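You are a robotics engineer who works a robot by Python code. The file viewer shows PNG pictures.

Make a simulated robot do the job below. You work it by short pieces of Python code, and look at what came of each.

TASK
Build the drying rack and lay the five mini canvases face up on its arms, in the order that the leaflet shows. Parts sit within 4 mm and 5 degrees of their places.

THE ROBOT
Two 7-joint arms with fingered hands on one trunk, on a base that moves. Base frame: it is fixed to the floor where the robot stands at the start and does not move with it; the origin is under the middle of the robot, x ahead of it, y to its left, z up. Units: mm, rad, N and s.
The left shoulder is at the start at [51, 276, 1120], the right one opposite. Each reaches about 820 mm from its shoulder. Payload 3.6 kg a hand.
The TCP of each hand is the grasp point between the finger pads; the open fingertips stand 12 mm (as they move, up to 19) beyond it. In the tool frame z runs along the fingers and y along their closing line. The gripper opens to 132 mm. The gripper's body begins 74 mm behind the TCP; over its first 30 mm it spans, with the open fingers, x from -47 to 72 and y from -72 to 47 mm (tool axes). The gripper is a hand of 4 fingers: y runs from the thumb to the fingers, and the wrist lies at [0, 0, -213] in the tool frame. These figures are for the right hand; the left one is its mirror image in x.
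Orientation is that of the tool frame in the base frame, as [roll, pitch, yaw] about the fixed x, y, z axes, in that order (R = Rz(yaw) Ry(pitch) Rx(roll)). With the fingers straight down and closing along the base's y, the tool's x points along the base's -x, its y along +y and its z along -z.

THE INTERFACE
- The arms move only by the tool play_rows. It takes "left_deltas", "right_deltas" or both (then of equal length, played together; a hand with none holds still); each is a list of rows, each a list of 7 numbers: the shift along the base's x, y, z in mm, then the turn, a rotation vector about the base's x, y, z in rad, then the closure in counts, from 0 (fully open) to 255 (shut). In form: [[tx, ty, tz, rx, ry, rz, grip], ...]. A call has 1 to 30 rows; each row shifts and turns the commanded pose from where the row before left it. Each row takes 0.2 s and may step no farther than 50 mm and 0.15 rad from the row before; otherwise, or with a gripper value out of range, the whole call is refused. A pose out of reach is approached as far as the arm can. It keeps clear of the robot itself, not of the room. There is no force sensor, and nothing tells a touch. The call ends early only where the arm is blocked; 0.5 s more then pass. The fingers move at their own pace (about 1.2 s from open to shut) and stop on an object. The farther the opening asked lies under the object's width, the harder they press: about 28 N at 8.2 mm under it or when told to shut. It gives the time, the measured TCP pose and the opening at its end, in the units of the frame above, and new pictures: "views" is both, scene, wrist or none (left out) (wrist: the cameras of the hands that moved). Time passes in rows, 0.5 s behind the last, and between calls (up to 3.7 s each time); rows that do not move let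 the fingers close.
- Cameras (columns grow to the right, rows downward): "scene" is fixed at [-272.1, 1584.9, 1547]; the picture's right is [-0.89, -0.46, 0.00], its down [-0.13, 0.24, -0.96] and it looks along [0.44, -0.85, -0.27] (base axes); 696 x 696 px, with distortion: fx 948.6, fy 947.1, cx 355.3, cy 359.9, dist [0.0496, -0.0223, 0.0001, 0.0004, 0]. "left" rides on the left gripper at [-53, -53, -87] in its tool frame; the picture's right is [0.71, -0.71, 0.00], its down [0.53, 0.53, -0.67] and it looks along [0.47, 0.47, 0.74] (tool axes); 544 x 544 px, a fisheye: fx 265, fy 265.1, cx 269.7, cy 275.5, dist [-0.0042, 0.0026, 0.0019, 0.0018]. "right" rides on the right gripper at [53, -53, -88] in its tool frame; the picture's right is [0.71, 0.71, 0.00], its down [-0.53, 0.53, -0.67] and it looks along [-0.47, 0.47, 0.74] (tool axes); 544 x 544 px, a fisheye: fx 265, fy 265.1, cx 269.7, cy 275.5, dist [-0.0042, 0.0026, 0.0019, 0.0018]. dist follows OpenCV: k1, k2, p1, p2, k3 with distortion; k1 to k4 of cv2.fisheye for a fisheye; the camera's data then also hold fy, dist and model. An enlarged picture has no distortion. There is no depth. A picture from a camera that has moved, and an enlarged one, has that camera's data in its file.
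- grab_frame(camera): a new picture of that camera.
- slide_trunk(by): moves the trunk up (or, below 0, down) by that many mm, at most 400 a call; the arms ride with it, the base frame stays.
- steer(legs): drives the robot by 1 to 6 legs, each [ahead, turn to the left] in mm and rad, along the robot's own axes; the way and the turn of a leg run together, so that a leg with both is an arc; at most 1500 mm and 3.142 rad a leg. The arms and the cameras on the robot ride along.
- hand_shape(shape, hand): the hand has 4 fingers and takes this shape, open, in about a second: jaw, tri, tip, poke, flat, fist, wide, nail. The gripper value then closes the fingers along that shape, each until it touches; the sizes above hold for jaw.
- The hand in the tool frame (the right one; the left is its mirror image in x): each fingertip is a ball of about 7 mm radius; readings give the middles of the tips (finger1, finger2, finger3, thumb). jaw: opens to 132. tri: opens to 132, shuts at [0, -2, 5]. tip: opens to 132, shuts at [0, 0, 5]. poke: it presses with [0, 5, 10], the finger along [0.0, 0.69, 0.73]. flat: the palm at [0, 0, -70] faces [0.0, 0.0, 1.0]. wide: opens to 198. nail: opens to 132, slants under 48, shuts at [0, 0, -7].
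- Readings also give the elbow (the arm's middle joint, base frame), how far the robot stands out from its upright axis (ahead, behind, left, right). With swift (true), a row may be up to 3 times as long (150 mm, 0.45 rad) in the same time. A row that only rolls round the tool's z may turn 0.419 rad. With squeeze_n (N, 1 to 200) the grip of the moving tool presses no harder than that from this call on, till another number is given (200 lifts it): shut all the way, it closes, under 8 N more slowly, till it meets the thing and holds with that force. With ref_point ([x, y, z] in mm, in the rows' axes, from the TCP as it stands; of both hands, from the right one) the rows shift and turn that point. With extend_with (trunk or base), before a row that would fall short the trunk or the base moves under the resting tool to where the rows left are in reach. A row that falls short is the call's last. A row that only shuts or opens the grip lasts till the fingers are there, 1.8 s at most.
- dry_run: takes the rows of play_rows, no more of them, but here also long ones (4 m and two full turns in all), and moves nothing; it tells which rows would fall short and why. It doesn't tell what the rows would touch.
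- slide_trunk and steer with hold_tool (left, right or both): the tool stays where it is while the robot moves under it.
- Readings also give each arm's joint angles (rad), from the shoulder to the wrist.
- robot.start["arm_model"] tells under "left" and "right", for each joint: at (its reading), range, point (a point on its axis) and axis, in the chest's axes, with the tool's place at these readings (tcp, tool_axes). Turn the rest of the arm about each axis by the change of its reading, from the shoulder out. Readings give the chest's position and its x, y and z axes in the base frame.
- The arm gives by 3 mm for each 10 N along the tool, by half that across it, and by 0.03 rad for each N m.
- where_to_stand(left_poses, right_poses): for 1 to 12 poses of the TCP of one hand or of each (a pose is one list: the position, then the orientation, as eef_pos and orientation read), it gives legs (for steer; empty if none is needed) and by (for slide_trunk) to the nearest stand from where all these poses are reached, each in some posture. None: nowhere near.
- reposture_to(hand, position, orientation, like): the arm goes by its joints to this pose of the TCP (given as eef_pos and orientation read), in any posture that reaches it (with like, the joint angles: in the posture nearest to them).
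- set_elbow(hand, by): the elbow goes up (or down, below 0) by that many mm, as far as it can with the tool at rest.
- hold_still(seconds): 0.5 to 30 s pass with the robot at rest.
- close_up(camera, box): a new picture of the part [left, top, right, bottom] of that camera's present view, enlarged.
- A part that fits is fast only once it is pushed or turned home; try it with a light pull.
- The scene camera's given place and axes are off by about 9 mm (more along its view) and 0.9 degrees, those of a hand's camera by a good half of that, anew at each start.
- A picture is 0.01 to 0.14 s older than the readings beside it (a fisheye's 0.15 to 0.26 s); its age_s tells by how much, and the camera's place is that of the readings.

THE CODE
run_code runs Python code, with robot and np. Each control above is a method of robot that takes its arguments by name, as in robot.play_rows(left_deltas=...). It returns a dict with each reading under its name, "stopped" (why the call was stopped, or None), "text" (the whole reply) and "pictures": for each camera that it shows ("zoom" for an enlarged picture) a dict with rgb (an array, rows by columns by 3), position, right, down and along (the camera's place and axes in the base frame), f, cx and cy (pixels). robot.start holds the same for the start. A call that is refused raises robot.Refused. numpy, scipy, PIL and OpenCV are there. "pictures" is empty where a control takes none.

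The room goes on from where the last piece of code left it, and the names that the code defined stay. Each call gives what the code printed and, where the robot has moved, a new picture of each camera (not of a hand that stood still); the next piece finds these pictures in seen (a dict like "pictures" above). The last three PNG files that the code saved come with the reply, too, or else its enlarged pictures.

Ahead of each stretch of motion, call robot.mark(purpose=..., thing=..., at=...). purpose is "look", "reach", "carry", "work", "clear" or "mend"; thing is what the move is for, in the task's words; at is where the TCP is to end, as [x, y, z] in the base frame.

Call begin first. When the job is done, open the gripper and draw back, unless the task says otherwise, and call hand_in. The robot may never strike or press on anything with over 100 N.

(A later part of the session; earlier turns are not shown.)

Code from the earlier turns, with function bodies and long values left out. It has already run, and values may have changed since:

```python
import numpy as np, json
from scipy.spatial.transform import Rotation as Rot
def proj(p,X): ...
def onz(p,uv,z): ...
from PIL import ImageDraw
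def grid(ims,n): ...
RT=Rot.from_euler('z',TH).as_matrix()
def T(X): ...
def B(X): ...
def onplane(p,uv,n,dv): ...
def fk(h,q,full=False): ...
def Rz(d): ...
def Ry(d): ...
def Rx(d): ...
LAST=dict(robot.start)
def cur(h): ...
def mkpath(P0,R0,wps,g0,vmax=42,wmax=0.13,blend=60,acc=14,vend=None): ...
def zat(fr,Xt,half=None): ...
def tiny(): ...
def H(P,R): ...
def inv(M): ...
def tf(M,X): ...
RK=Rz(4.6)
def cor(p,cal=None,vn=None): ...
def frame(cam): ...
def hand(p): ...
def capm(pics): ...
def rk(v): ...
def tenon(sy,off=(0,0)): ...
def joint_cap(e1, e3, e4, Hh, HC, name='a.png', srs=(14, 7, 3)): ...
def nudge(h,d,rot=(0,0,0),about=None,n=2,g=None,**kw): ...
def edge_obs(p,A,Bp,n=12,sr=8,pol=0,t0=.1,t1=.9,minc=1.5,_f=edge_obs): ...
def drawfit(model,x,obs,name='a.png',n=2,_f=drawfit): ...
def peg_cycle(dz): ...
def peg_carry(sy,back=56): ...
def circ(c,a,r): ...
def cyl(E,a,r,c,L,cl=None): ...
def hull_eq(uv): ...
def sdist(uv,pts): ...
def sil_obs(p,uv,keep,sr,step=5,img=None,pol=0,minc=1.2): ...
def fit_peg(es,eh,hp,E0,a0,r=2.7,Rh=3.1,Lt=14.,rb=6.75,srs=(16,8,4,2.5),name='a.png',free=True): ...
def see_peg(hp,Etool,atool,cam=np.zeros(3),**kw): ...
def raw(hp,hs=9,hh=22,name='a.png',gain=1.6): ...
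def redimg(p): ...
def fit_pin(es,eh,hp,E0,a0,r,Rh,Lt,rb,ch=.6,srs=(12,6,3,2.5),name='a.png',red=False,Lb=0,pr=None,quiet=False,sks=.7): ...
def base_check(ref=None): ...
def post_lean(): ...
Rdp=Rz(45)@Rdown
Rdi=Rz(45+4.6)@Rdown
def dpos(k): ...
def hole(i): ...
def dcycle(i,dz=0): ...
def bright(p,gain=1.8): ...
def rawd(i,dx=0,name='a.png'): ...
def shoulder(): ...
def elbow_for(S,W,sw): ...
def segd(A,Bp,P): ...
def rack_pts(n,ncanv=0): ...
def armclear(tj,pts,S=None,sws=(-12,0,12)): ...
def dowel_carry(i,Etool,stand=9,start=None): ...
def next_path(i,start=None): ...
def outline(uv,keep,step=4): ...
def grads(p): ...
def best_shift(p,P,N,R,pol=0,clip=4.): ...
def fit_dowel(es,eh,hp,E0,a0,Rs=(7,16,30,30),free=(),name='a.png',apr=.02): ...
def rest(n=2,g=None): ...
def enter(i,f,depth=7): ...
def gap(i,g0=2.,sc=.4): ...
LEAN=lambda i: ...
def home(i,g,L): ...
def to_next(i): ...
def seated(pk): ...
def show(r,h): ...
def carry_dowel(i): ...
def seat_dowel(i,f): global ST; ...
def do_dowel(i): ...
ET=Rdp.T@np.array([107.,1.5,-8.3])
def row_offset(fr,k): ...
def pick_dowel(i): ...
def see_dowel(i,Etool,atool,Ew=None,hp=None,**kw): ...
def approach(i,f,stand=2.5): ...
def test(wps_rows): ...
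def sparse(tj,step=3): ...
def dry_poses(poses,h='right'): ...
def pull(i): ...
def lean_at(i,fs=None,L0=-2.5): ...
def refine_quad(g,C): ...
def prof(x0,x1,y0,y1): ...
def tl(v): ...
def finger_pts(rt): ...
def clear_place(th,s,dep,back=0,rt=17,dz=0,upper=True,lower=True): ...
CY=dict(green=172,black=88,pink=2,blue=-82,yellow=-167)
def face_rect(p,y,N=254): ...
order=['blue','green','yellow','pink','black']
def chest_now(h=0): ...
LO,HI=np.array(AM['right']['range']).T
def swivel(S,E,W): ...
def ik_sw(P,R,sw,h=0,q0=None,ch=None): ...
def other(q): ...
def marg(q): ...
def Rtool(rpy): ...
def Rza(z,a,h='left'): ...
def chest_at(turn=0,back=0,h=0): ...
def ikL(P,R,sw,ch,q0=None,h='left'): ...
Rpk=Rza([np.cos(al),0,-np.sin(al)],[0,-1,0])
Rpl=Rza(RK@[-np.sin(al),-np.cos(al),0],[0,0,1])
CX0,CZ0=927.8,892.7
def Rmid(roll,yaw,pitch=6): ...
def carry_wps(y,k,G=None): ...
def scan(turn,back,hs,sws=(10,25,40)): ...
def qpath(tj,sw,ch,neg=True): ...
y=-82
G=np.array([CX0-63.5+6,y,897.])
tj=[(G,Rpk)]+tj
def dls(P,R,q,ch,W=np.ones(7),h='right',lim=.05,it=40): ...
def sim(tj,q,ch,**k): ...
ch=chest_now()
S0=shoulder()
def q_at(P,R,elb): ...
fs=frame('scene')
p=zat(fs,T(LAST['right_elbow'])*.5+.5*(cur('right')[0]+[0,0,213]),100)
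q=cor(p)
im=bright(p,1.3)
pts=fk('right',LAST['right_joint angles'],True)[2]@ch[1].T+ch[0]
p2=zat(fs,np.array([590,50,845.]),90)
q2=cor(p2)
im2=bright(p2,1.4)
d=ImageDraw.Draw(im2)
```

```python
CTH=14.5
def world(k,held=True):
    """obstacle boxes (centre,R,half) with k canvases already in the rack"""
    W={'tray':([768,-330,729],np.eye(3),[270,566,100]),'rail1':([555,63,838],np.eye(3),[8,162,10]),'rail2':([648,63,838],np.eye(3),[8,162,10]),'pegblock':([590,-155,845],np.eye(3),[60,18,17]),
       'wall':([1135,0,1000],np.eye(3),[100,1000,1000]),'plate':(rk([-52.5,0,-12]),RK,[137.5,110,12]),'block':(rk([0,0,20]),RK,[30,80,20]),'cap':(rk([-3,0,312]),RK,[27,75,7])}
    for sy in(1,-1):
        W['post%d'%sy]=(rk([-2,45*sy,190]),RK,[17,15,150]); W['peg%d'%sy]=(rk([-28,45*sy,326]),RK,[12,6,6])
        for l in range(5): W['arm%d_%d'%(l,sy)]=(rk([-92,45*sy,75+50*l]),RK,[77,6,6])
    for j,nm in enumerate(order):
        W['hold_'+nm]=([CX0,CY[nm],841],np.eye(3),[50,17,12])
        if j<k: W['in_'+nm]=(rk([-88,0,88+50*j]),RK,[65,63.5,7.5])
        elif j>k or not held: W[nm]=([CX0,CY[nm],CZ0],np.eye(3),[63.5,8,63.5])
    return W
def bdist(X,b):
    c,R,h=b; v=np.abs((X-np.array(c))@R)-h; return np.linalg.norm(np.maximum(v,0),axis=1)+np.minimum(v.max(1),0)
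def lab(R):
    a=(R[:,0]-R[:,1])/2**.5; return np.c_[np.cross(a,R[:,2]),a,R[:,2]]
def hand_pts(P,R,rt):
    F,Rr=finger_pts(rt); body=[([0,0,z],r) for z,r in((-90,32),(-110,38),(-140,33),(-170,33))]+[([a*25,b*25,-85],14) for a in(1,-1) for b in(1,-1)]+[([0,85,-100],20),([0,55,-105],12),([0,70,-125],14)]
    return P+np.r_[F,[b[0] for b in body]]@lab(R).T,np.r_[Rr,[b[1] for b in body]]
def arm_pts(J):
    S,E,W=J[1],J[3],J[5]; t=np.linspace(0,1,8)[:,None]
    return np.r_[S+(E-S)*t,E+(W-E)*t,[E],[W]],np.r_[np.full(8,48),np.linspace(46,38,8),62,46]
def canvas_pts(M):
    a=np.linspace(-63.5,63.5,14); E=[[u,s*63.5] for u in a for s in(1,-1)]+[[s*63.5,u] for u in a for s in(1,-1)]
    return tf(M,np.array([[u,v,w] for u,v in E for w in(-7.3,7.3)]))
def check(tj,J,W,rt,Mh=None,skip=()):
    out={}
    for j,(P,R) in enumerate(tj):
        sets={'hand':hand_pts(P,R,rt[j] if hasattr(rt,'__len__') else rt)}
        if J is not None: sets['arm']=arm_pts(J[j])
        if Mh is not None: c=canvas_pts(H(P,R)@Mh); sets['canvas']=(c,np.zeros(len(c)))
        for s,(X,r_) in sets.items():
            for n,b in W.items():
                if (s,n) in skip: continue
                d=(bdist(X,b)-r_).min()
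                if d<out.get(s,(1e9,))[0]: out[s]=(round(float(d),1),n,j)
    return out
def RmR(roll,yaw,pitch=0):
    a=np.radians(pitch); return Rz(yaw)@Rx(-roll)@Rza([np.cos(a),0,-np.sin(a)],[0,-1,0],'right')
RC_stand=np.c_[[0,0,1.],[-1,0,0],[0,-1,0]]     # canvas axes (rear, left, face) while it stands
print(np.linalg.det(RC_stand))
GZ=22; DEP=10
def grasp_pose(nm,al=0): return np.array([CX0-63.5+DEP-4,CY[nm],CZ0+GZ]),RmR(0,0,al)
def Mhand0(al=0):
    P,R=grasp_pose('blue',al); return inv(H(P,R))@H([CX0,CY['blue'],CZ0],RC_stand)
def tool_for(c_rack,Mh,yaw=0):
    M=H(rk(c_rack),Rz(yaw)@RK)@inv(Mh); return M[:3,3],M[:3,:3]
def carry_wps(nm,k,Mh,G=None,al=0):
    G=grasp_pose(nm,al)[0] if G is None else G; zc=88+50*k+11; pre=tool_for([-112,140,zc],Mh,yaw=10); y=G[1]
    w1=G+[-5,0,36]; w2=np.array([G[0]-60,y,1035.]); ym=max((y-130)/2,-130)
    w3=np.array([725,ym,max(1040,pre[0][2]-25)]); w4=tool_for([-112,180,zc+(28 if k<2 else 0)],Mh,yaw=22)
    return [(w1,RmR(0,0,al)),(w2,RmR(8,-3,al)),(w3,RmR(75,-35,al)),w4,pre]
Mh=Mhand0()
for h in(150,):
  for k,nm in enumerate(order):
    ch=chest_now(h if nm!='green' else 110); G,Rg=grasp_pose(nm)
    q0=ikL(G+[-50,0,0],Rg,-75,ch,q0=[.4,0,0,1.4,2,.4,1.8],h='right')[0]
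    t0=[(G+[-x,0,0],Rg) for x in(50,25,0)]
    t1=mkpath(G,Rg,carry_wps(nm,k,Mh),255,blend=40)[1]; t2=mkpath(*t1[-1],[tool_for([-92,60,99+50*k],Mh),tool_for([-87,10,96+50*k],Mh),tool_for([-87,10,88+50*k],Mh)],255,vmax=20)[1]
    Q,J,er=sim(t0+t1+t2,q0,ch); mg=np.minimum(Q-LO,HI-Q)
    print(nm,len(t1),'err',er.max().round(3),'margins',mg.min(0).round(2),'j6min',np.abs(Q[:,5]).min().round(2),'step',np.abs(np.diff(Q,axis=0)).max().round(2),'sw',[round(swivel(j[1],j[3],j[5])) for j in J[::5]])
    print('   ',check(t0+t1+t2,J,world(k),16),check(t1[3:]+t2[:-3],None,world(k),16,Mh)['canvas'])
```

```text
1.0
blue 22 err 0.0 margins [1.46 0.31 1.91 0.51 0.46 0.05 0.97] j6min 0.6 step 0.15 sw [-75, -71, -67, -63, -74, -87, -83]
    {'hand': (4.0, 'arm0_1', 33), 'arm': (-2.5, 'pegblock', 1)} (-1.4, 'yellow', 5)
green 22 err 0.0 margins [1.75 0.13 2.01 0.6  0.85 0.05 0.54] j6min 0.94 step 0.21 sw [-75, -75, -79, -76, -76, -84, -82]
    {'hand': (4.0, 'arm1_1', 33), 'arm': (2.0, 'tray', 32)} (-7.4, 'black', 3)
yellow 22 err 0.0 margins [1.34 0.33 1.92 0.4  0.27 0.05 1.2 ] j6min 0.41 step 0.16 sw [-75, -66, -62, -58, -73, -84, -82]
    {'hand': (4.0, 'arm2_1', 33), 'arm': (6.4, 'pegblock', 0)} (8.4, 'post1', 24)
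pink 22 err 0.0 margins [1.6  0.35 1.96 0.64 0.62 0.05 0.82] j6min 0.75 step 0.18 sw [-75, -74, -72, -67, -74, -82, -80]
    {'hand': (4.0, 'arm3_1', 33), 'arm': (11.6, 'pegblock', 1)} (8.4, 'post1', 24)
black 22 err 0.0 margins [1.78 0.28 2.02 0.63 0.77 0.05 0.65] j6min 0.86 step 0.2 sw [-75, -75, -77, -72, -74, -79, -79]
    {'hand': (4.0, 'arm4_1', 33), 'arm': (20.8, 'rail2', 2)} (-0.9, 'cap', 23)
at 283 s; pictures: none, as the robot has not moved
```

```python
def carry_wps(nm,k,Mh,G=None,al=0,lifted=0):
    G=grasp_pose(nm,al)[0] if G is None else G; zc=88+50*k+11; pre=tool_for([-108,153,zc],Mh,yaw=8); y=G[1]
    w1=G+[-4,0,38-lifted]; w2=np.array([G[0]-70,y,1022.]); ym=max((y-120)/2,-125)
    w3=np.array([700,ym,max(1030,pre[0][2]-30)]); w4=tool_for([-108,190,zc+(26 if k<2 else 0)],Mh,yaw=24)
    o=[(w1,RmR(0,0,al)),(w2,RmR(0,0,al)),(w3,RmR(70,-32,al)),w4,pre]
    return o[1:] if lifted else o
for k,nm in enumerate(order):
    ch=chest_now(200); chp=chest_now(100) if nm=='green' else ch; G,Rg=grasp_pose(nm)
    q0=ikL(G+[-50,0,0],Rg,-70,chp,q0=[.4,0,0,1.4,2,.4,1.8],h='right')[0]
    t0=[(G+[-x,0,0],Rg) for x in(50,25,0)]; Q0,J0,e0=sim(t0,q0,chp)
    G1=G+[0,0,100] if nm=='green' else G
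    t1=mkpath(G1,Rg,carry_wps(nm,k,Mh,G1,lifted=nm=='green'),255,blend=[18,40,60,30][nm=='green':])[1]; t2=mkpath(*t1[-1],[tool_for([-94,75,99+50*k],Mh),tool_for([-87,10,96+50*k],Mh),tool_for([-87,10,88+50*k],Mh)],255,vmax=20)[1]
    Q,J,er=sim(t1+t2,Q0[-1],ch); Q=np.r_[Q0,Q]; J=np.r_[J0,J]; mg=np.minimum(Q-LO,HI-Q)
    print(nm,len(t1),'err',er.max().round(3),e0.max().round(3),'margins',mg.min(0).round(2),'j6',Q[[0,2,len(t1)+2,-1],5].round(2),'step',np.abs(np.diff(Q,axis=0)).max().round(2),'sw',[round(swivel(j[1],j[3],j[5])) for j in J[::5]])
    print('   ',check(t0+t1+t2,J,world(k),16),check(t1[3:]+t2[:-3],None,world(k),16,Mh)['canvas'])
# the way to the blue canvas by joints
ch=chest_now(200); G,Rg=grasp_pose('blue'); qa=np.array(LAST['right_joint angles'])
for off in ([-55,0,0],[-90,0,25]):
  qb=ikL(G+off,Rg,-70,ch,q0=[.4,0,0,1.4,2,.4,1.8],h='right')[0]; print(qb.round(2))
  tj=[];J=[]
  for t in np.linspace(0,1,21):
    p_,r_,pts,_=fk('right',qa+(qb-qa)*t,True); tj.append((ch[1]@p_+ch[0],ch[1]@r_)); J.append(pts@ch[1].T+ch[0])
  print(check(tj,J,world(0,False),22)); print([t[0].round().tolist() for t in tj[::2]])
```

```text
blue 23 err 0.0 0.0 margins [1.46 0.24 1.89 0.54 0.56 0.05 0.64] j6 [0.66 0.61 1.96 1.83] step 0.18 sw [-70, -69, -69, -69, -73, -93, -89]
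    {'hand': (4.0, 'arm0_1', 34), 'arm': (16.4, 'pegblock', 0)} (6.9, 'yellow', 5)
green 22 err 0.0 0.0 margins [1.63 0.21 1.86 0.65 0.89 0.05 0.58] j6 [1.06 0.97 1.96 1.84] step 0.17 sw [-70, -72, -76, -75, -79, -91, -87]
    {'hand': (4.0, 'arm1_1', 33), 'arm': (20.8, 'rail2', 2)} (-3.8, 'black', 2)
yellow 23 err 0.0 0.0 margins [1.34 0.26 1.88 0.44 0.4  0.05 0.73] j6 [0.45 0.39 1.96 1.84] step 0.18 sw [-70, -63, -60, -62, -71, -90, -87]
    {'hand': (4.0, 'arm2_1', 34), 'arm': (6.7, 'pegblock', 0)} (8.9, 'post1', 25)
pink 23 err 0.0 0.0 margins [1.61 0.27 1.9  0.64 0.69 0.05 0.54] j6 [0.83 0.77 1.96 1.84] step 0.18 sw [-70, -71, -74, -72, -73, -88, -85]
    {'hand': (4.0, 'arm3_1', 34), 'arm': (20.8, 'rail2', 2)} (8.9, 'post1', 25)
black 23 err 0.0 0.0 margins [1.74 0.29 1.94 0.66 0.81 0.05 0.37] j6 [0.94 0.88 1.96 1.83] step 0.22 sw [-70, -72, -78, -75, -73, -85, -84]
    {'hand': (4.0, 'arm4_1', 34), 'arm': (20.8, 'rail2', 2)} (-0.3, 'cap', 24)
[ 0.3   0.21 -0.38  1.53  1.91  0.67  2.26]
{'hand': (22.4, 'blue', 19), 'arm': (1.5, 'arm4_1', 12)}
[[682.0, -338.0, 1335.0], [686.0, -220.0, 1303.0], [664.0, -109.0, 1275.0], [629.0, -17.0, 1266.0], [607.0, 46.0, 1281.0], [618.0, 78.0, 1305.0], [669.0, 78.0, 1310.0], [742.0, 54.0, 1272.0], [807.0, 13.0, 1183.0], [836.0, -35.0, 1054.0], [815.0, -82.0, 915.0]]
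[ 0.22  0.24 -0.42  1.73  2.01  0.75  2.12]
{'hand': (54.8, 'rail2', 20), 'arm': (-3.8, 'arm4_1', 12)}
[[682.0, -338.0, 1335.0], [680.0, -220.0, 1297.0], [650.0, -111.0, 1264.0], [608.0, -23.0, 1253.0], [581.0, 36.0, 1269.0], [589.0, 65.0, 1294.0], [638.0, 65.0, 1302.0], [708.0, 43.0, 1267.0], [770.0, 5.0, 1183.0], [798.0, -38.0, 1065.0], [780.0, -82.0, 940.0]]
at 283 s; pictures: none, as the robot has not moved
```

```python
def carry_wps(nm,k,Mh,G=None,al=0,lifted=0):
    G=grasp_pose(nm,al)[0] if G is None else G; zc=88+50*k+(11 if k<4 else 8); pre=tool_for([-116,152,zc],Mh,yaw=6); y=G[1]
    w1=G+[-4,0,38-lifted]; w2=np.array([G[0]-95,y,1030.]); ym=max((y-110)/2,-120)
    w3=np.array([690,ym,max(1030,pre[0][2]-30)]); w4=tool_for([-122,190,zc+(26 if k<2 else 0)],Mh,yaw=22)
    o=[(w1,RmR(0,0,al)),(w2,RmR(0,0,al)),(w3,RmR(65,-30,al)),w4,pre]
    return o[1:] if lifted else o
def carry_path(nm,k,Mh,G,R,lifted=0): return mkpath(G,R,carry_wps(nm,k,Mh,G,lifted=lifted),255,blend=[18,28,60,30][bool(lifted):],acc=12,vend=9)
for neg in(False,True):
 for k,nm,hp,h in zip(range(5),order,(200,100,220,220,180),(200,220,220,220,280)):
    ch=chest_now(h); chp=chest_now(hp); G,Rg=grasp_pose(nm)
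    q0=ikL(G+[-50,0,0],Rg,-70,chp,q0=[.4,0,0,1.4,2,.4,1.8],h='right')[0]; q0=other(q0) if neg else q0
    t0=[(G+[-x,0,0],Rg) for x in(50,25,0)]; Q0,J0,e0=sim(t0,q0,chp)
    t1=carry_path(nm,k,Mh,G+[0,0,h-hp],Rg,h-hp)[1]; t2=mkpath(*t1[-1],[tool_for([-98,75,(99 if k<4 else 96)+50*k],Mh),tool_for([-88,10,96+50*k],Mh),tool_for([-88,10,88+50*k],Mh)],255,vmax=20)[1]
    Q,J,er=sim(t1+t2,Q0[-1],ch); Q=np.r_[Q0,Q]; J=np.r_[J0,J]; mg=np.minimum(Q-LO,HI-Q)
    print(nm,len(t1),'err',er.max().round(3),e0.max().round(3),'margins',mg.min(0).round(2),'q4 pick',Q[2,3].round(2),'end',Q[-1,4:].round(2),'sw',[round(swivel(j[1],j[3],j[5])) for j in J[::5]])
    if not neg: print('   ',check(t0+t1+t2,J,world(k),16),check(t1[3:]+t2[:-3],None,world(k),16,Mh)['canvas'])
ch=chest_now(200); G,Rg=grasp_pose('blue')
for off in ([-55,0,0],[-110,20,40]):
  qb=other(ikL(G+off,Rg,-70,ch,q0=[.4,0,0,1.4,2,.4,1.8],h='right')[0]); print(qb.round(2))
  tj=[];J=[]
  for t in np.linspace(0,1,21):
    p_,r_,pts,_=fk('right',qa+(qb-qa)*t,True); tj.append((ch[1]@p_+ch[0],ch[1]@r_)); J.append(pts@ch[1].T+ch[0])
  print(check(tj,J,world(0,False),22)); print([t[0].round().tolist() for t in tj[::2]],[j[3].round().tolist() for j in J[::2]])
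```

```text
blue 25 err 0.0 0.0 margins [1.44 0.21 1.89 0.48 0.56 0.05 0.64] q4 pick 1.31 end [1.6  1.81 0.74] sw [-70, -69, -70, -71, -75, -93, -93, -88]
    {'hand': (4.0, 'arm0_1', 36), 'arm': (16.4, 'pegblock', 0)} (9.5, 'arm0_1', 27)
green 24 err 0.0 0.0 margins [1.58 0.2  1.84 0.65 0.91 0.05 0.58] q4 pick 0.69 end [1.57 1.81 0.63] sw [-70, -71, -78, -78, -80, -94, -92, -87]
    {'hand': (4.0, 'arm1_1', 35), 'arm': (20.8, 'rail2', 2)} (3.4, 'black', 3)
yellow 25 err 0.0 0.0 margins [1.3  0.23 1.91 0.42 0.46 0.05 0.54] q4 pick 1.33 end [1.55 1.81 0.46] sw [-70, -66, -63, -68, -75, -91, -91, -87]
    {'hand': (4.0, 'arm2_1', 36), 'arm': (6.8, 'pegblock', 1)} (9.5, 'arm2_1', 27)
pink 25 err 0.0 0.0 margins [1.53 0.24 1.92 0.63 0.77 0.05 0.43] q4 pick 1.02 end [1.52 1.81 0.31] sw [-70, -71, -78, -78, -80, -88, -89, -86]
    {'hand': (4.0, 'arm3_1', 36), 'arm': (20.8, 'rail2', 2)} (9.5, 'arm3_1', 27)
black 24 err 0.0 0.0 margins [1.61 0.24 1.9  0.76 0.95 0.05 0.48] q4 pick 0.86 end [1.53 1.81 0.34] sw [-70, -71, -80, -81, -83, -91, -89, -86]
    {'hand': (4.0, 'arm4_1', 35), 'arm': (20.8, 'rail2', 2)} (1.8, 'cap', 26)
blue 25 err 0.0 0.0 margins [1.44 0.21 1.89 0.48 1.16 0.05 0.4 ] q4 pick 1.31 end [-1.55 -1.81 -2.4 ] sw [-70, -69, -70, -71, -75, -93, -93, -88]
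green 24 err 0.0 0.0 margins [1.59 0.2  1.84 0.65 1.13 0.05 0.3 ] q4 pick 0.68 end [-1.57 -1.81 -2.51] sw [-70, -71, -78, -78, -80, -94, -92, -87]
yellow 25 err 0.0 0.0 margins [1.3  0.23 1.91 0.42 1.09 0.05 0.2 ] q4 pick 1.33 end [-1.6  -1.81 -2.68] sw [-70, -66, -63, -68, -75, -91, -91, -87]
pink 25 err 0.0 0.0 margins [1.53 0.22 1.92 0.63 1.06 0.05 0.05] q4 pick 1.02 end [-1.62 -1.81 -2.83] sw [-70, -71, -78, -78, -80, -90, -89, -86]
black 24 err 0.0 0.0 margins [1.61 0.24 1.9  0.76 1.06 0.05 0.08] q4 pick 0.86 end [-1.61 -1.81 -2.8 ] sw [-70, -71, -80, -81, -83, -91, -89, -86]
[ 0.3   0.21 -0.38  1.53 -1.23 -0.67 -0.88]
{'hand': (24.3, 'pink', 19), 'arm': (1.5, 'arm4_1', 12)}
[[682.0, -338.0, 1335.0], [747.0, -257.0, 1299.0], [792.0, -162.0, 1246.0], [810.0, -61.0, 1186.0], [803.0, 34.0, 1134.0], [785.0, 111.0, 1102.0], [774.0, 157.0, 1089.0], [783.0, 163.0, 1082.0], [809.0, 123.0, 1060.0], [831.0, 37.0, 1005.0], [815.0, -82.0, 915.0]] [[427.0, -433.0, 1428.0], [470.0, -401.0, 1423.0], [513.0, -371.0, 1399.0], [551.0, -344.0, 1356.0], [578.0, -321.0, 1297.0], [589.0, -303.0, 1227.0], [581.0, -290.0, 1152.0], [552.0, -281.0, 1079.0], [506.0, -273.0, 1013.0], [443.0, -265.0, 961.0], [370.0, -255.0, 926.0]]
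[ 0.23  0.24 -0.5   1.8  -1.11 -0.85 -1.07]
{'hand': (68.8, 'rail2', 20), 'arm': (-3.7, 'arm4_1', 12)}
[[682.0, -338.0, 1335.0], [745.0, -253.0, 1289.0], [782.0, -154.0, 1225.0], [788.0, -51.0, 1156.0], [766.0, 46.0, 1101.0], [732.0, 124.0, 1073.0], [710.0, 172.0, 1071.0], [713.0, 179.0, 1079.0], [739.0, 140.0, 1072.0], [766.0, 56.0, 1032.0], [760.0, -62.0, 955.0]] [[427.0, -433.0, 1428.0], [470.0, -402.0, 1422.0], [514.0, -373.0, 1395.0], [552.0, -348.0, 1350.0], [577.0, -327.0, 1288.0], [586.0, -312.0, 1216.0], [575.0, -301.0, 1140.0], [542.0, -293.0, 1067.0], [491.0, -286.0, 1003.0], [425.0, -279.0, 953.0], [348.0, -269.0, 921.0]]
at 283 s; pictures: none, as the robot has not moved
```

```python
def Rdir(az,pit,roll):
    """tool pointing at azimuth az, pitched down by pit; roll 0 = camera on the right, 90 = on top"""
    return Rz(az)@Ry(pit)@Rx(-roll)@Rza([1,0,0],[0,-1,0],'right')
ch=chest_now(230); P0,R0=cur('right'); P0=P0+[0,0,230]; G,Rg=grasp_pose('blue')
def tcp_w(W,R): return np.array(W,float)+213*R[:,2]
best=[]
for az1,p1,r1,az2,p2,r2 in ((95,50,90,55,5,45),(85,45,80,45,5,45),(100,55,95,60,10,60),(75,45,70,35,5,40)):
    R1=Rdir(az1,p1,r1); R2=Rdir(az2,p2,r2)
    wA=[(tcp_w([640,-190,1290],R1),R1,160),(tcp_w([620,-95,1030],R2),R2,160)]
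    rA,tA=mkpath(P0,R0,wA,200,blend=120,vmax=46,wmax=.14)
    Q,J,er=sim(tA,qa,ch); sw0=swivel(J[-1,1],J[-1,3],J[-1,5])
    q=Q[-1]; Qs=[];Js=[]
    for sw in np.linspace(sw0,-70,15): q,e,pts=ikL(*tA[-1],sw,ch,q0=q,h='right'); Qs.append(q); Js.append(pts)
    rB,tB=mkpath(*tA[-1],[(G+[-48,0,0],Rg)],160); QB,JB,eB=sim(tB,q,ch)
    print((az1,p1,r1,az2,p2,r2),len(rA),len(rB),'err',er.max().round(3),eB.max().round(3),'j6min',Q[:,5].min().round(2),np.array(Qs)[:,5].min().round(2),QB[:,5].min().round(2),'sw0',round(sw0),'end',Q[-1].round(2),Qs[-1].round(2),QB[-1].round(2))
    print('   j5',Q[::2,4].round(1),np.array(Qs)[::3,4].round(1),'j7',Q[::2,6].round(1),np.array(Qs)[::3,6].round(1))
    print('   ',check(tA+[tA[-1]]*15+tB,np.r_[J,Js,JB],world(0,False),30),'elb z',J[-1,3].round(),Js[-1][3].round(),JB[-1,3].round())
```

```text
(95, 50, 90, 55, 5, 45) 36 13 err 0.0 0.0 j6min -0.22 0.2 -0.19 sw0 -25 end [ 0.66  0.72 -0.89  1.75 -0.43 -0.22 -1.82] [ 0.36  0.24 -0.28  1.74 -2.17  0.51 -0.62] [ 0.28 -0.24  0.17  1.38 -2.1  -0.19 -0.51]
   j5 [-1.1 -1.1 -1.1 -1.1 -1.2 -1.2 -1.2 -1.1 -1.1 -1.  -0.9 -0.8 -0.7 -0.5 -0.4 -0.3 -0.4 -0.4] [ 2.7 -3.  -2.6 -2.3 -2.2] j7 [ 1.1  1.1  0.9  0.7  0.6  0.3  0.1 -0.2 -0.5 -0.8 -1.2 -1.5 -1.6 -1.7 -1.8 -1.8 -1.8 -1.8] [ 1.3  0.7  0.1 -0.3 -0.5]
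    {'hand': (31.7, 'blue', 63), 'arm': (21.7, 'arm4_1', 30)} elb z [ 488. -351. 1058.] [ 391. -260.  964.] [ 329. -141.  957.]
(85, 45, 80, 45, 5, 45) 33 12 err 0.0 0.0 j6min -0.67 0.31 -0.13 sw0 5 end [ 1.05  0.88 -1.45  1.76 -0.81 -0.67 -1.03] [ 0.36  0.24 -0.28  1.74 -2.52  0.43 -0.3 ] [ 0.3  -0.31  0.28  1.39 -2.53 -0.13 -0.17]
   j5 [-1.1 -1.1 -1.1 -1.1 -1.2 -1.2 -1.2 -1.2 -1.1 -1.  -0.9 -0.8 -0.8 -0.7 -0.8 -0.8 -0.8] [ 2.3  2.4  2.6  3.1 -2.7] j7 [ 1.2  1.1  0.9  0.8  0.6  0.4  0.2 -0.1 -0.4 -0.7 -1.1 -1.2 -1.3 -1.2 -1.2 -1.1 -1. ] [2.1 1.8 1.4 0.7 0. ]
    {'hand': (31.6, 'blue', 58), 'arm': (11.8, 'arm4_1', 32)} elb z [ 551. -348. 1152.] [ 391. -260.  964.] [ 327. -121.  963.]
(100, 55, 95, 60, 10, 60) 34 15 err 0.442 0.0 j6min 0.18 0.19 -0.41 sw0 34 end [ 1.46  0.82 -2.01  1.76  2.13  0.75  2.34] [ 0.36  0.24 -0.28  1.74 -2.14  0.63 -0.92] [ 0.27 -0.02 -0.11  1.38 -1.61 -0.41 -0.73]
   j5 [-1.1 -1.  -0.9 -0.8 -0.7 -0.6 -0.6 -0.4 -0.2 -0.   0.2  0.7  0.9  1.2  1.6  2.   2.1] [ 2.1  2.2  2.5 -2.6 -2.2] j7 [1.2 1.4 1.7 2.  2.3 2.6 2.9 3.  3.  3.  3.  3.  3.  3.  2.6 2.4 2.3] [ 2.3  2.   1.4 -0.  -0.7]
    {'hand': (31.7, 'blue', 63), 'arm': (10.3, 'arm4_1', 37)} elb z [ 590. -295. 1237.] [ 391. -260.  964.] [ 346. -197.  950.]
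(75, 45, 70, 35, 5, 40) 30 10 err 0.0 0.0 j6min -1.16 0.4 -0.11 sw0 44 end [ 1.58  0.75 -2.2   1.75 -0.59 -1.16 -0.5 ] [ 0.36  0.24 -0.28  1.74 -2.94  0.41  0.19] [ 0.31 -0.33  0.31  1.39 -2.75 -0.11  0.03]
   j5 [-1.1 -1.1 -1.1 -1.2 -1.2 -1.2 -1.3 -1.3 -1.2 -1.2 -1.3 -1.  -0.8 -0.7 -0.6] [2.6 2.5 2.5 2.6 3. ] j7 [ 1.2  1.1  1.   0.8  0.6  0.5  0.2 -0.  -0.3 -0.6 -0.5 -0.5 -0.6 -0.5 -0.5] [2.6 2.3 2.  1.5 0.8]
    {'hand': (30.9, 'blue', 52), 'arm': (10.3, 'arm4_1', 34)} elb z [ 597. -266. 1263.] [ 391. -260.  964.] [ 326. -115.  966.]
at 283 s; pictures: none, as the robot has not moved
```

```python
def jlin(qa,qb,ch,n=21):
    tj=[];J=[]
    for t in np.linspace(0,1,n):
        p_,r_,pts,_=fk('right',qa+(qb-qa)*t,True); tj.append((ch[1]@p_+ch[0],ch[1]@r_)); J.append(pts@ch[1].T+ch[0])
    Pp=np.array([t[0] for t in tj]); return tj,np.array(J),segd(Pp[0],Pp[-1],Pp).max(),min(Pp[0,2],Pp[-1,2])-Pp[:,2].min(),np.linalg.norm(np.diff(Pp,axis=0),axis=1).sum()
res_=[]
ends=[]
for W,az,pit,roll in (([590,-82,960],0,0,0),([590,-82,980],10,0,0),([600,-82,1000],15,0,20),([600,-82,1020],10,-5,0)):
    R=Rdir(az,pit,roll); P=tcp_w(W,R)
    for sw in(-55,-70):
        q,e,_=ikL(P,R,sw,ch,q0=[.4,0,0,1.4,2,.4,1.8],h='right'); ends.append((P,R,q,(W,az,pit,roll,sw)))
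for W,az,pit,roll in (([700,-200,1400],20,45,20),([700,-150,1300],30,40,30),([700,-130,1250],45,30,45),([700,-110,1150],45,35,45),([680,-110,1100],50,35,45),([720,-150,1300],10,30,10),([740,-150,1250],20,25,20)):
    R=Rdir(az,pit,roll); P=tcp_w(W,R); rA,tA=mkpath(P0,R0,[(P,R,160)],200,vmax=46,wmax=.14); Q,J,er=sim(tA,qa,ch); cA=check(tA,J,world(0,False),30)
    for Pe,Re,qe,lb in ends:
        tj,Jl,dev,sink,ln=jlin(Q[-1],qe,ch); c=check(tj[::2],Jl[::2],world(0,False),30)
        res_.append((round(dev),round(sink),round(ln),len(rA),c['hand'][0],c['arm'][0],cA['hand'][0],cA['arm'][0],(W,az,pit,roll),Q[-1].round(2).tolist(),lb))
res_.sort(key=lambda t:t[0])
for r_ in res_[:14]: print(r_)
```

```text
(275, 49, 780, 16, 42.4, 2.7, 42.4, 48.7, ([680, -110, 1100], 50, 35, 45), [1.37, 0.97, -1.65, 1.7, -2.81, 0.35, 1.33], ([600, -82, 1000], 15, 0, 20, -55))
(276, 57, 804, 16, 42.4, 3.2, 42.4, 48.7, ([680, -110, 1100], 50, 35, 45), [1.37, 0.97, -1.65, 1.7, -2.81, 0.35, 1.33], ([590, -82, 980], 10, 0, 0, -55))
(278, 48, 859, 16, 38.9, 3.3, 42.4, 48.7, ([680, -110, 1100], 50, 35, 45), [1.37, 0.97, -1.65, 1.7, -2.81, 0.35, 1.33], ([590, -82, 960], 0, 0, 0, -55))
(284, 34, 859, 16, 42.4, 4.4, 42.4, 48.7, ([680, -110, 1100], 50, 35, 45), [1.37, 0.97, -1.65, 1.7, -2.81, 0.35, 1.33], ([590, -82, 960], 0, 0, 0, -70))
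(284, 44, 811, 16, 42.4, 4.6, 42.4, 48.7, ([680, -110, 1100], 50, 35, 45), [1.37, 0.97, -1.65, 1.7, -2.81, 0.35, 1.33], ([590, -82, 980], 10, 0, 0, -70))
(286, 37, 796, 16, 42.4, 4.8, 42.4, 48.7, ([680, -110, 1100], 50, 35, 45), [1.37, 0.97, -1.65, 1.7, -2.81, 0.35, 1.33], ([600, -82, 1000], 15, 0, 20, -70))
(294, 48, 825, 16, 42.4, 2.6, 42.4, 48.7, ([680, -110, 1100], 50, 35, 45), [1.37, 0.97, -1.65, 1.7, -2.81, 0.35, 1.33], ([600, -82, 1020], 10, -5, 0, -55))
(295, 0, 807, 16, 52.3, 2.0, 105.3, 142.8, ([700, -130, 1250], 45, 30, 45), [1.81, 1.15, -1.85, 1.78, -2.46, 0.3, 1.29], ([600, -82, 1000], 15, 0, 20, -55))
(300, 0, 832, 16, 49.1, 2.0, 105.3, 142.8, ([700, -130, 1250], 45, 30, 45), [1.81, 1.15, -1.85, 1.78, -2.46, 0.3, 1.29], ([590, -82, 980], 10, 0, 0, -55))
(303, 46, 832, 16, 52.3, 2.7, 59.2, 96.9, ([700, -110, 1150], 45, 35, 45), [1.59, 1.0, -1.82, 1.68, -2.74, 0.34, 1.47], ([600, -82, 1000], 15, 0, 20, -55))
(305, 0, 889, 16, 50.3, 2.3, 105.3, 142.8, ([700, -130, 1250], 45, 30, 45), [1.81, 1.15, -1.85, 1.78, -2.46, 0.3, 1.29], ([590, -82, 960], 0, 0, 0, -55))
(306, 36, 857, 16, 49.1, 2.7, 59.2, 96.9, ([700, -110, 1150], 45, 35, 45), [1.59, 1.0, -1.82, 1.68, -2.74, 0.34, 1.47], ([590, -82, 980], 10, 0, 0, -55))
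(306, 36, 837, 16, 42.4, 4.4, 42.4, 48.7, ([680, -110, 1100], 50, 35, 45), [1.37, 0.97, -1.65, 1.7, -2.81, 0.35, 1.33], ([600, -82, 1020], 10, -5, 0, -70))
(309, 0, 837, 16, 52.3, 9.5, 105.3, 142.8, ([700, -130, 1250], 45, 30, 45), [1.81, 1.15, -1.85, 1.78, -2.46, 0.3, 1.29], ([600, -82, 1000], 15, 0, 20, -70))
at 283 s; pictures: none, as the robot has not moved
```

```python
def insert_path(k,Mh,start): return mkpath(*start,[tool_for([-100,75,(99 if k<4 else 96)+50*k],Mh),tool_for([-88,10,96+50*k],Mh),tool_for([-88,10,88+50*k],Mh)],255,vmax=20)
for h in(0,50,100,150,200):
 print('h',h)
 for k,nm in enumerate(order):
    ch=chest_now(h); G,Rg=grasp_pose(nm)
    if np.linalg.norm(G-213*Rg[:,2]-(shoulder()+[0,0,h]))>597: print('  ',nm,'out of reach'); continue
    q0=other(ikL(G+[-50,0,0],Rg,50,ch,q0=[1.4,.5,-2.2,1.4,3,1.3,3],h='right')[0])
    t0=[(G+[-x,0,0],Rg) for x in(50,25,0)]
    t1=carry_path(nm,k,Mh,G,Rg)[1]; t2=insert_path(k,Mh,t1[-1])[1]
    Q,J,er=sim(t0+t1+t2,q0,ch,lim=.03); mg=np.minimum(Q-LO,HI-Q)
    print('  ',nm,'err',er.max().round(3),int(er.argmax()),'margins',mg.min(0).round(2),'j3+j6 margin',(mg[:,2]+mg[:,5]).min().round(2),'end',(mg[-1,2]+mg[-1,5]).round(2),'sw',[round(swivel(j[1],j[3],j[5])) for j in J[::6]],check(t0+t1+t2,J,world(k),16)['arm'])
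```

```text
h 0
   blue err 0.011 33 margins [0.51 0.73 0.03 0.24 1.06 0.03 1.77] j3+j6 margin 0.06 end 0.06 sw [50, 48, 55, 64, 71, 73, 66] (20.7, 'rail2', 2)
   green err 0.054 34 margins [0.5  0.5  0.03 0.6  1.05 0.03 1.67] j3+j6 margin 0.06 end 0.06 sw [50, 51, 57, 63, 74, 73, 64] (20.7, 'rail2', 2)
   yellow err 0.099 34 margins [0.45 0.79 0.03 0.13 1.04 0.03 1.55] j3+j6 margin 0.06 end 0.06 sw [50, 46, 53, 63, 76, 73, 63] (-5.1, 'arm4_1', 2)
   pink err 0.139 34 margins [0.34 0.82 0.03 0.41 1.07 0.03 1.42] j3+j6 margin 0.06 end 0.06 sw [50, 50, 56, 65, 78, 73, 61] (20.7, 'rail2', 2)
   black err 0.171 33 margins [0.24 0.75 0.03 0.59 1.11 0.03 1.27] j3+j6 margin 0.06 end 0.06 sw [50, 50, 57, 66, 81, 73, 60] (20.7, 'rail2', 2)
h 50
   blue err 0.0 7 margins [0.68 0.68 0.03 0.25 1.08 0.03 1.84] j3+j6 margin 0.08 end 0.1 sw [50, 48, 52, 60, 69, 72, 67] (20.7, 'rail2', 2)
   green err 0.011 33 margins [0.63 0.42 0.03 0.62 1.06 0.03 1.77] j3+j6 margin 0.06 end 0.06 sw [50, 51, 56, 61, 71, 73, 66] (20.7, 'rail2', 2)
   yellow err 0.054 34 margins [0.58 0.76 0.03 0.14 1.05 0.03 1.67] j3+j6 margin 0.06 end 0.06 sw [50, 46, 49, 60, 73, 73, 64] (-13.1, 'arm4_1', 2)
   pink err 0.099 34 margins [0.45 0.79 0.03 0.41 1.04 0.03 1.55] j3+j6 margin 0.06 end 0.06 sw [50, 50, 55, 62, 76, 73, 63] (20.7, 'rail2', 2)
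   black err 0.138 34 margins [0.34 0.68 0.03 0.57 1.07 0.03 1.42] j3+j6 margin 0.06 end 0.06 sw [50, 50, 56, 64, 78, 73, 61] (20.7, 'rail2', 2)
h 100
   blue err 0.0 7 margins [0.79 0.63 0.03 0.29 1.11 0.03 1.88] j3+j6 margin 0.11 end 0.13 sw [50, 49, 50, 61, 67, 71, 68] (20.7, 'rail2', 2)
   green err 0.0 1 margins [0.75 0.33 0.03 0.66 1.08 0.03 1.84] j3+j6 margin 0.08 end 0.1 sw [50, 51, 55, 60, 69, 72, 67] (20.7, 'rail2', 2)
   yellow err 0.011 33 margins [0.71 0.71 0.03 0.18 1.06 0.03 1.77] j3+j6 margin 0.06 end 0.06 sw [50, 47, 46, 61, 71, 73, 66] (-12.4, 'arm4_1', 2)
   pink err 0.054 34 margins [0.58 0.76 0.03 0.44 1.05 0.03 1.67] j3+j6 margin 0.06 end 0.06 sw [50, 50, 53, 60, 73, 73, 64] (20.7, 'rail2', 2)
   black err 0.097 35 margins [0.46 0.61 0.03 0.56 1.04 0.03 1.55] j3+j6 margin 0.06 end 0.06 sw [50, 51, 55, 61, 76, 73, 63] (20.7, 'rail2', 2)
h 150
   blue err 0.0 7 margins [0.91 0.57 0.03 0.36 1.16 0.03 1.9 ] j3+j6 margin 0.12 end 0.16 sw [50, 49, 48, 61, 64, 69, 69] (20.7, 'rail2', 2)
   green out of reach
   yellow err 0.0 19 margins [0.84 0.66 0.03 0.25 1.08 0.03 1.84] j3+j6 margin 0.08 end 0.1 sw [50, 47, 43, 61, 68, 72, 67] (-7.2, 'arm4_1', 0)
   pink err 0.011 33 margins [0.71 0.71 0.03 0.5  1.06 0.03 1.77] j3+j6 margin 0.06 end 0.06 sw [50, 50, 51, 60, 71, 73, 66] (20.7, 'rail2', 2)
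   black err 0.053 34 margins [0.58 0.52 0.03 0.59 1.05 0.03 1.67] j3+j6 margin 0.06 end 0.06 sw [50, 51, 54, 61, 73, 73, 64] (20.7, 'rail2', 2)
h 200
   blue err 0.0 23 margins [1.03 0.52 0.03 0.46 1.21 0.03 1.89] j3+j6 margin 0.12 end 0.19 sw [50, 49, 46, 60, 62, 67, 69] (20.7, 'rail2', 2)
   green out of reach
   yellow err 0.0 19 margins [0.97 0.6  0.03 0.35 1.11 0.03 1.88] j3+j6 margin 0.11 end 0.13 sw [50, 48, 46, 61, 66, 71, 68] (3.6, 'arm4_1', 0)
   pink err 0.0 2 margins [0.84 0.63 0.03 0.58 1.08 0.03 1.84] j3+j6 margin 0.08 end 0.1 sw [50, 50, 49, 60, 68, 72, 67] (20.7, 'rail2', 2)
   black err 0.009 33 margins [0.71 0.42 0.03 0.63 1.06 0.03 1.77] j3+j6 margin 0.06 end 0.06 sw [50, 51, 53, 60, 71, 73, 66] (20.7, 'rail2', 2)
at 283 s; pictures: none, as the robot has not moved
```

```python
GZ=15; DEP=9.5; Mh=Mhand0(); print(Mh.round(2))
PRE=42
def pregrasp(nm): G,Rg=grasp_pose(nm); return G+[-PRE,0,0],Rg
def back_path(nm,k,start,dz=0):
    """from the end of the push at level k to the stand-off of canvas nm"""
    P0,R0=start; Pg,Rg=pregrasp(nm); w1=P0+RK@[-8,70,0]; w1[2]+=(6 if k==0 else 0)
    Wg=Pg-213*Rg[:,2]+[0,0,dz]; W1=w1-213*R0[:,2]; Wm=(Wg+W1)/2; Wm[0]=min(Wm[0],575); Wm[1]=max(Wm[1],-60); Wm[2]=max(Wm[2],945); Rm=RmR(45,-42)
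    return mkpath(P0,R0,[(w1,R0,235),(tcp_w(Wm,Rm),Rm,175),(Pg+[-18,0,dz+(0 if dz else 4)],Rg,160),(Pg+[0,0,dz],Rg,160)],255,blend=[35,80,25],acc=12,vend=9)
HP=dict(blue=260,green=100,yellow=260,pink=260,black=200); HL=[260,260,260,260,320]
ch=chest_now(260); P0,R0=cur('right'); P0=P0+[0,0,260]
R1=Rdir(70,45,68); R2=Rdir(12,3,12)
rA,tA=mkpath(P0,R0,[(tcp_w([640,-180,1330],R1),R1,170),(tcp_w([555,-55,1010],R2),R2,160)],200,blend=140,vmax=46,wmax=.14)
Q,J,er=sim(tA,qa,ch,lim=.03); sw0=swivel(J[-1,1],J[-1,3],J[-1,5]); print(len(rA),er.max().round(3),Q[-1].round(2),round(sw0),J[-1,3].round(),'j5',Q[::2,4].round(1),'j6',Q[::2,5].round(1),check(tA,J,world(0,False),30))
q=Q[-1]; Js=[]
for sw in np.linspace(sw0,-62,15):
    q,e,pts=ikL(*tA[-1],sw,ch,q0=q,h='right'); q=other(q); Js.append(pts)
print(q.round(2),Js[-1][3].round(),check([tA[-1]]*15,Js,world(0,False),30))
tB=mkpath(*tA[-1],[pregrasp('blue')],160)[1]; Q,J,er=sim(tB,q,ch,lim=.03); q=Q[-1]; print('B',len(tB),q.round(2),check(tB,J,world(0,False),32))
for k,nm in enumerate(order):
    G,Rg=grasp_pose(nm); t0=[(G+[-x,0,0],Rg) for x in(PRE,20,0)]; Q0,J0,e0=sim(t0,q,chest_now(HP[nm]),lim=.03); ch=chest_now(HL[k]); lf=HL[k]-HP[nm]
    t1=carry_path(nm,k,Mh,G+[0,0,lf],Rg,lf)[1]; t2=insert_path(k,Mh,t1[-1])[1]
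    Q,J,er=sim(t1+t2,Q0[-1],ch,lim=.03); q=Q[-1]; Q=np.r_[Q0,Q]; J=np.r_[J0,J]; mg=np.minimum(Q-LO,HI-Q)
    print(nm,len(t1),'err',er.max().round(3),e0.max().round(3),'margins',mg.min(0).round(2),'pick',Q[2,3:].round(2),'end',q[4:].round(2),'sw',[round(swivel(j[1],j[3],j[5])) for j in J[::6]])
    print('   ',check(t0+t1+t2,J,world(k),16),check(t1[3:]+t2[:-3],None,world(k),16,Mh)['canvas'])
    if k<4:
        st=(rk([-87,75.5,88+50*k]),t2[-1][1]); n2=order[k+1]; rb,tb=back_path(n2,k,st,HL[k]-HP[n2]); Q,J,er=sim([st]+tb,q,ch,lim=.03); q=Q[-1]
        print('    back',len(rb),er.max().round(3),np.minimum(Q-LO,HI-Q).min(0).round(2),check(tb[2:],J[3:],world(k+1,False),30))
```

```text
[[-0.71  0.    0.71 10.61]
 [-0.71  0.   -0.71 10.61]
 [ 0.   -1.    0.   58.  ]
 [ 0.    0.    0.    1.  ]]
33 0.053 [ 0.11 -0.37  0.07  1.72 -2.83  0.19 -0.1 ] -119 [ 272. -114.  991.] j5 [-1.1 -1.1 -1.1 -1.2 -1.2 -1.3 -1.3 -1.3 -1.3 -1.4 -2.2 -2.8 -2.8 -2.8 -2.8 -2.8 -2.8] j6 [1.9 1.8 1.6 1.4 1.2 1.1 0.9 0.7 0.5 0.3 0.2 0.4 0.6 0.7 0.6 0.3 0.2] {'hand': (92.2, 'pink', 32), 'arm': (64.3, 'arm4_1', 23)}
[ 0.3   0.31 -0.6   1.75 -0.95 -0.76 -1.28] [ 376. -282.  992.] {'hand': (92.2, 'pink', 0), 'arm': (105.2, 'pegblock', 12)}
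B 6 [ 0.39  0.23 -0.48  1.21 -1.48 -0.72 -0.46] {'hand': (26.7, 'rail2', 5), 'arm': (18.8, 'rail2', 5)}
blue 25 err 0.0 0.0 margins [1.38 0.22 1.93 0.62 1.27 0.03 0.6 ] pick [ 1.   -1.51 -0.69 -0.34] end [-1.47 -1.82 -2.18] sw [-62, -68, -74, -80, -89, -93, -86]
    {'hand': (4.5, 'arm0_1', 36), 'arm': (13.7, 'rail2', 2)} (9.5, 'arm0_1', 27)
    back 23 0.0 [1.6  0.15 2.09 0.89 1.31 0.09 0.79] {'hand': (43.0, 'pegblock', 0), 'arm': (51.4, 'rail2', 0)}
green 24 err 0.0 0.0 margins [1.46 0.11 1.97 0.62 1.13 0.05 0.45] pick [ 0.65 -1.33 -0.92 -0.7 ] end [-1.54 -1.81 -2.38] sw [-78, -81, -91, -95, -97, -93]
    {'hand': (4.5, 'arm1_1', 35), 'arm': (13.7, 'rail2', 2)} (1.7, 'black', 3)
    back 23 0.0 [1.32 0.3  2.19 0.96 1.25 0.1  0.6 ] {'hand': (13.4, 'pegblock', 20), 'arm': (-0.3, 'pegblock', 20)}
yellow 25 err 0.0 0.0 margins [1.28 0.23 1.9  0.52 1.13 0.03 0.33] pick [ 1.12 -1.55 -0.57 -0.27] end [-1.56 -1.83 -2.56] sw [-56, -60, -64, -73, -88, -91, -86]
    {'hand': (4.5, 'arm2_1', 36), 'arm': (-0.3, 'pegblock', 0)} (9.5, 'arm2_1', 27)
    back 23 0.0 [1.45 0.3  1.99 0.96 1.22 0.08 0.42] {'hand': (26.6, 'pink', 20), 'arm': (18.8, 'rail2', 20)}
pink 25 err 0.0 0.0 margins [1.47 0.24 1.95 0.7  1.09 0.03 0.17] pick [ 0.74 -1.53 -0.81 -0.27] end [-1.59 -1.83 -2.72] sw [-66, -74, -82, -85, -88, -90, -85]
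    {'hand': (4.5, 'arm3_1', 36), 'arm': (13.7, 'rail2', 2)} (9.5, 'arm3_1', 27)
    back 23 0.0 [1.54 0.28 2.   0.93 1.18 0.08 0.25] {'hand': (26.6, 'black', 20), 'arm': (76.3, 'rail2', 20)}
black 24 err 0.0 0.0 margins [1.49 0.19 1.96 0.66 1.08 0.05 0.22] pick [ 0.7  -1.42 -0.87 -0.47] end [-1.61 -1.81 -2.69] sw [-72, -78, -88, -93, -94, -91]
    {'hand': (4.5, 'arm4_1', 35), 'arm': (13.7, 'rail2', 2)} (2.5, 'cap', 26)
at 283 s; pictures: none, as the robot has not moved
```

```python
fs=frame('scene'); p=zat(fs,np.array([600,-150,845.]),40); q=cor(p); bright(p,1.4).save('a.png'); PB=p
ch=chest_now(260); P0,R0=cur('right'); P0=P0+[0,0,260]
for (W1,a1),(W2,a2) in ((([650,-190,1330],(75,45,70)),([590,-70,1030],(35,5,35))),(([650,-190,1330],(80,40,75)),([580,-70,1030],(30,5,30))),(([670,-180,1330],(70,35,65)),([590,-70,1030],(25,5,25))),(([680,-170,1330],(62,25,60)),([590,-70,1030],(15,3,15))),(([690,-170,1340],(55,20,50)),([590,-70,1030],(10,3,10)))):
    R1=Rdir(*a1); R2=Rdir(*a2); rA,tA=mkpath(P0,R0,[(tcp_w(W1,R1),R1,170),(tcp_w(W2,R2),R2,160)],200,blend=110,vmax=46,wmax=.14); o=[]
    for Wt in (np.ones(7),np.array([.6,.6,.6,.6,1,1,1]),np.array([1,1,1,1,.6,.6,.6])):
        Q,J,er=sim(tA,qa,ch,lim=.03,W=Wt); o.append((er.max().round(2),Q[-1,4:].round(1).tolist(),round(swivel(J[-1,1],J[-1,3],J[-1,5])),check(tA,J,world(0,False),30)['arm'][0]))
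    print(a1,a2,len(rA),[tuple(map(str,x)) for x in o], check(tA,None,world(0,False),30), 'max x',max(t[0][0] for t in tA).round())
```

```text
(75, 45, 70) (35, 5, 35) 30 [('0.0', '[-0.6, -1.2, -0.5]', '39', '92.9'), ('0.0', '[-0.6, -1.2, -0.5]', '38', '88.0'), ('0.0', '[-2.8, 0.4, -0.1]', '-86', '45.0')] {'hand': (87.9, 'pink', 29)} max x 764.0
(80, 40, 75) (30, 5, 30) 33 [('0.0', '[-0.6, -1.2, -0.7]', '18', '28.3'), ('0.0', '[-0.7, -1.1, -0.8]', '10', '16.0'), ('0.0', '[-0.6, -1.2, -0.7]', '21', '36.6')] {'hand': (87.2, 'pink', 32)} max x 764.0
(70, 35, 65) (25, 5, 25) 30 [('0.0', '[-0.4, -1.3, -0.3]', '38', '89.9'), ('0.0', '[-0.4, -1.3, -0.4]', '38', '89.1'), ('0.0', '[-2.8, 0.4, -0.2]', '-107', '44.3')] {'hand': (72.3, 'pink', 29)} max x 782.0
(62, 25, 60) (15, 3, 15) 29 [('0.02', '[-2.8, 0.3, -0.2]', '-118', '41.7'), ('0.02', '[-2.8, 0.3, -0.2]', '-118', '41.7'), ('0.02', '[-2.8, 0.3, -0.2]', '-118', '43.9')] {'hand': (70.6, 'pink', 28)} max x 795.0
(55, 20, 50) (10, 3, 10) 26 [('0.06', '[-2.8, 0.3, -0.1]', '-118', '48.7'), ('0.06', '[-2.8, 0.3, -0.1]', '-118', '48.7'), ('0.06', '[-2.8, 0.3, -0.1]', '-118', '48.1')] {'hand': (66.7, 'blue', 25)} max x 803.0
at 283 s; pictures: a.png
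```

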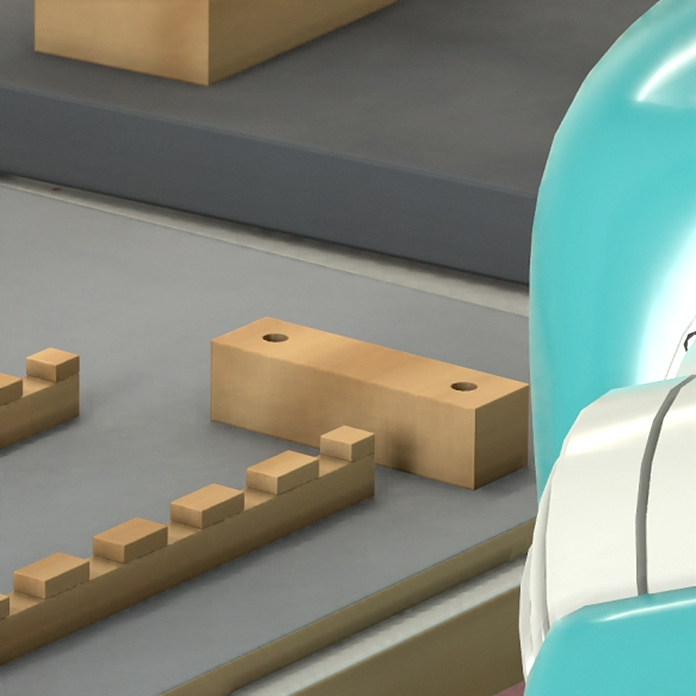

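```python
q=cor(PB); cs=[T(onz(q,uv,829.2)) for uv in((211,420),(475,488),(527,465))]; print(np.round(cs)); print(T(onplane(q,(475,407),RT@[0,1,0],cs[1][1])).round(1))
Ws=(np.ones(7),np.array([.6,.6,.6,.6,1,1,1]),np.array([1,1,1,1,.6,.6,.6]),np.array([1,1,1,1,.4,.4,.4]))
for az1 in(76,79,82):
  for p1 in(38,45):
    R1=Rdir(az1,p1,az1-5); R2=Rdir(34,5,34); rA,tA=mkpath(P0,R0,[(tcp_w([645,-185,1330],R1),R1,170),(tcp_w([570,-60,1030],R2),R2,160)],200,blend=110,vmax=47,wmax=.143); o=[]
    for Wt in Ws:
        Q,J,er=sim(tA,qa,ch,lim=.03,W=Wt); o.append('%.2f %s sw%d c%d'%(er.max(),Q[-1,4:].round(1).tolist(),round(swivel(J[-1,1],J[-1,3],J[-1,5])),check(tA[::2],J[::2],world(0,False),30)['arm'][0]))
    print(az1,p1,len(rA),o)
tiny()
```

```text
[[ 620. -118.  829.]
 [ 537. -120.  829.]
 [ 537. -142.  829.]]
[ 537.7 -120.1  850.9]
76 38 30 ['0.00 [-0.6, -1.3, -0.6] sw33 c83', '0.00 [-0.6, -1.3, -0.6] sw31 c73', '0.00 [-2.8, 0.4, -0.2] sw-95 c67', '0.00 [-2.8, 0.4, -0.2] sw-95 c54']
76 45 30 ['0.00 [-0.5, -1.3, -0.5] sw39 c103', '0.00 [-0.5, -1.3, -0.5] sw39 c102', '0.00 [-2.8, 0.4, -0.2] sw-95 c69', '0.00 [-2.8, 0.4, -0.2] sw-95 c53']
79 38 31 ['0.00 [-0.6, -1.2, -0.7] sw24 c50', '0.00 [-0.6, -1.2, -0.8] sw19 c33', '0.00 [-0.6, -1.2, -0.7] sw25 c51', '0.00 [-2.8, 0.4, -0.2] sw-95 c65']
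79 45 32 ['0.00 [-0.6, -1.3, -0.6] sw32 c78', '0.00 [-0.6, -1.2, -0.6] sw29 c67', '0.00 [-2.8, 0.4, -0.2] sw-95 c55', '0.00 [-2.8, 0.4, -0.2] sw-95 c50']
82 38 32 ['0.00 [-0.7, -1.1, -0.8] sw14 c24', '0.00 [-0.7, -1.0, -0.9] sw5 c14', '0.00 [-0.6, -1.2, -0.7] sw19 c39', '0.00 [-2.8, 0.4, -0.2] sw-95 c50']
82 45 33 ['0.00 [-0.6, -1.2, -0.7] sw23 c45', '0.00 [-0.7, -1.1, -0.8] sw17 c30', '0.00 [-0.6, -1.2, -0.7] sw24 c47', '0.00 [-2.8, 0.4, -0.2] sw-95 c61']
at 283 s; pictures: a.png
```

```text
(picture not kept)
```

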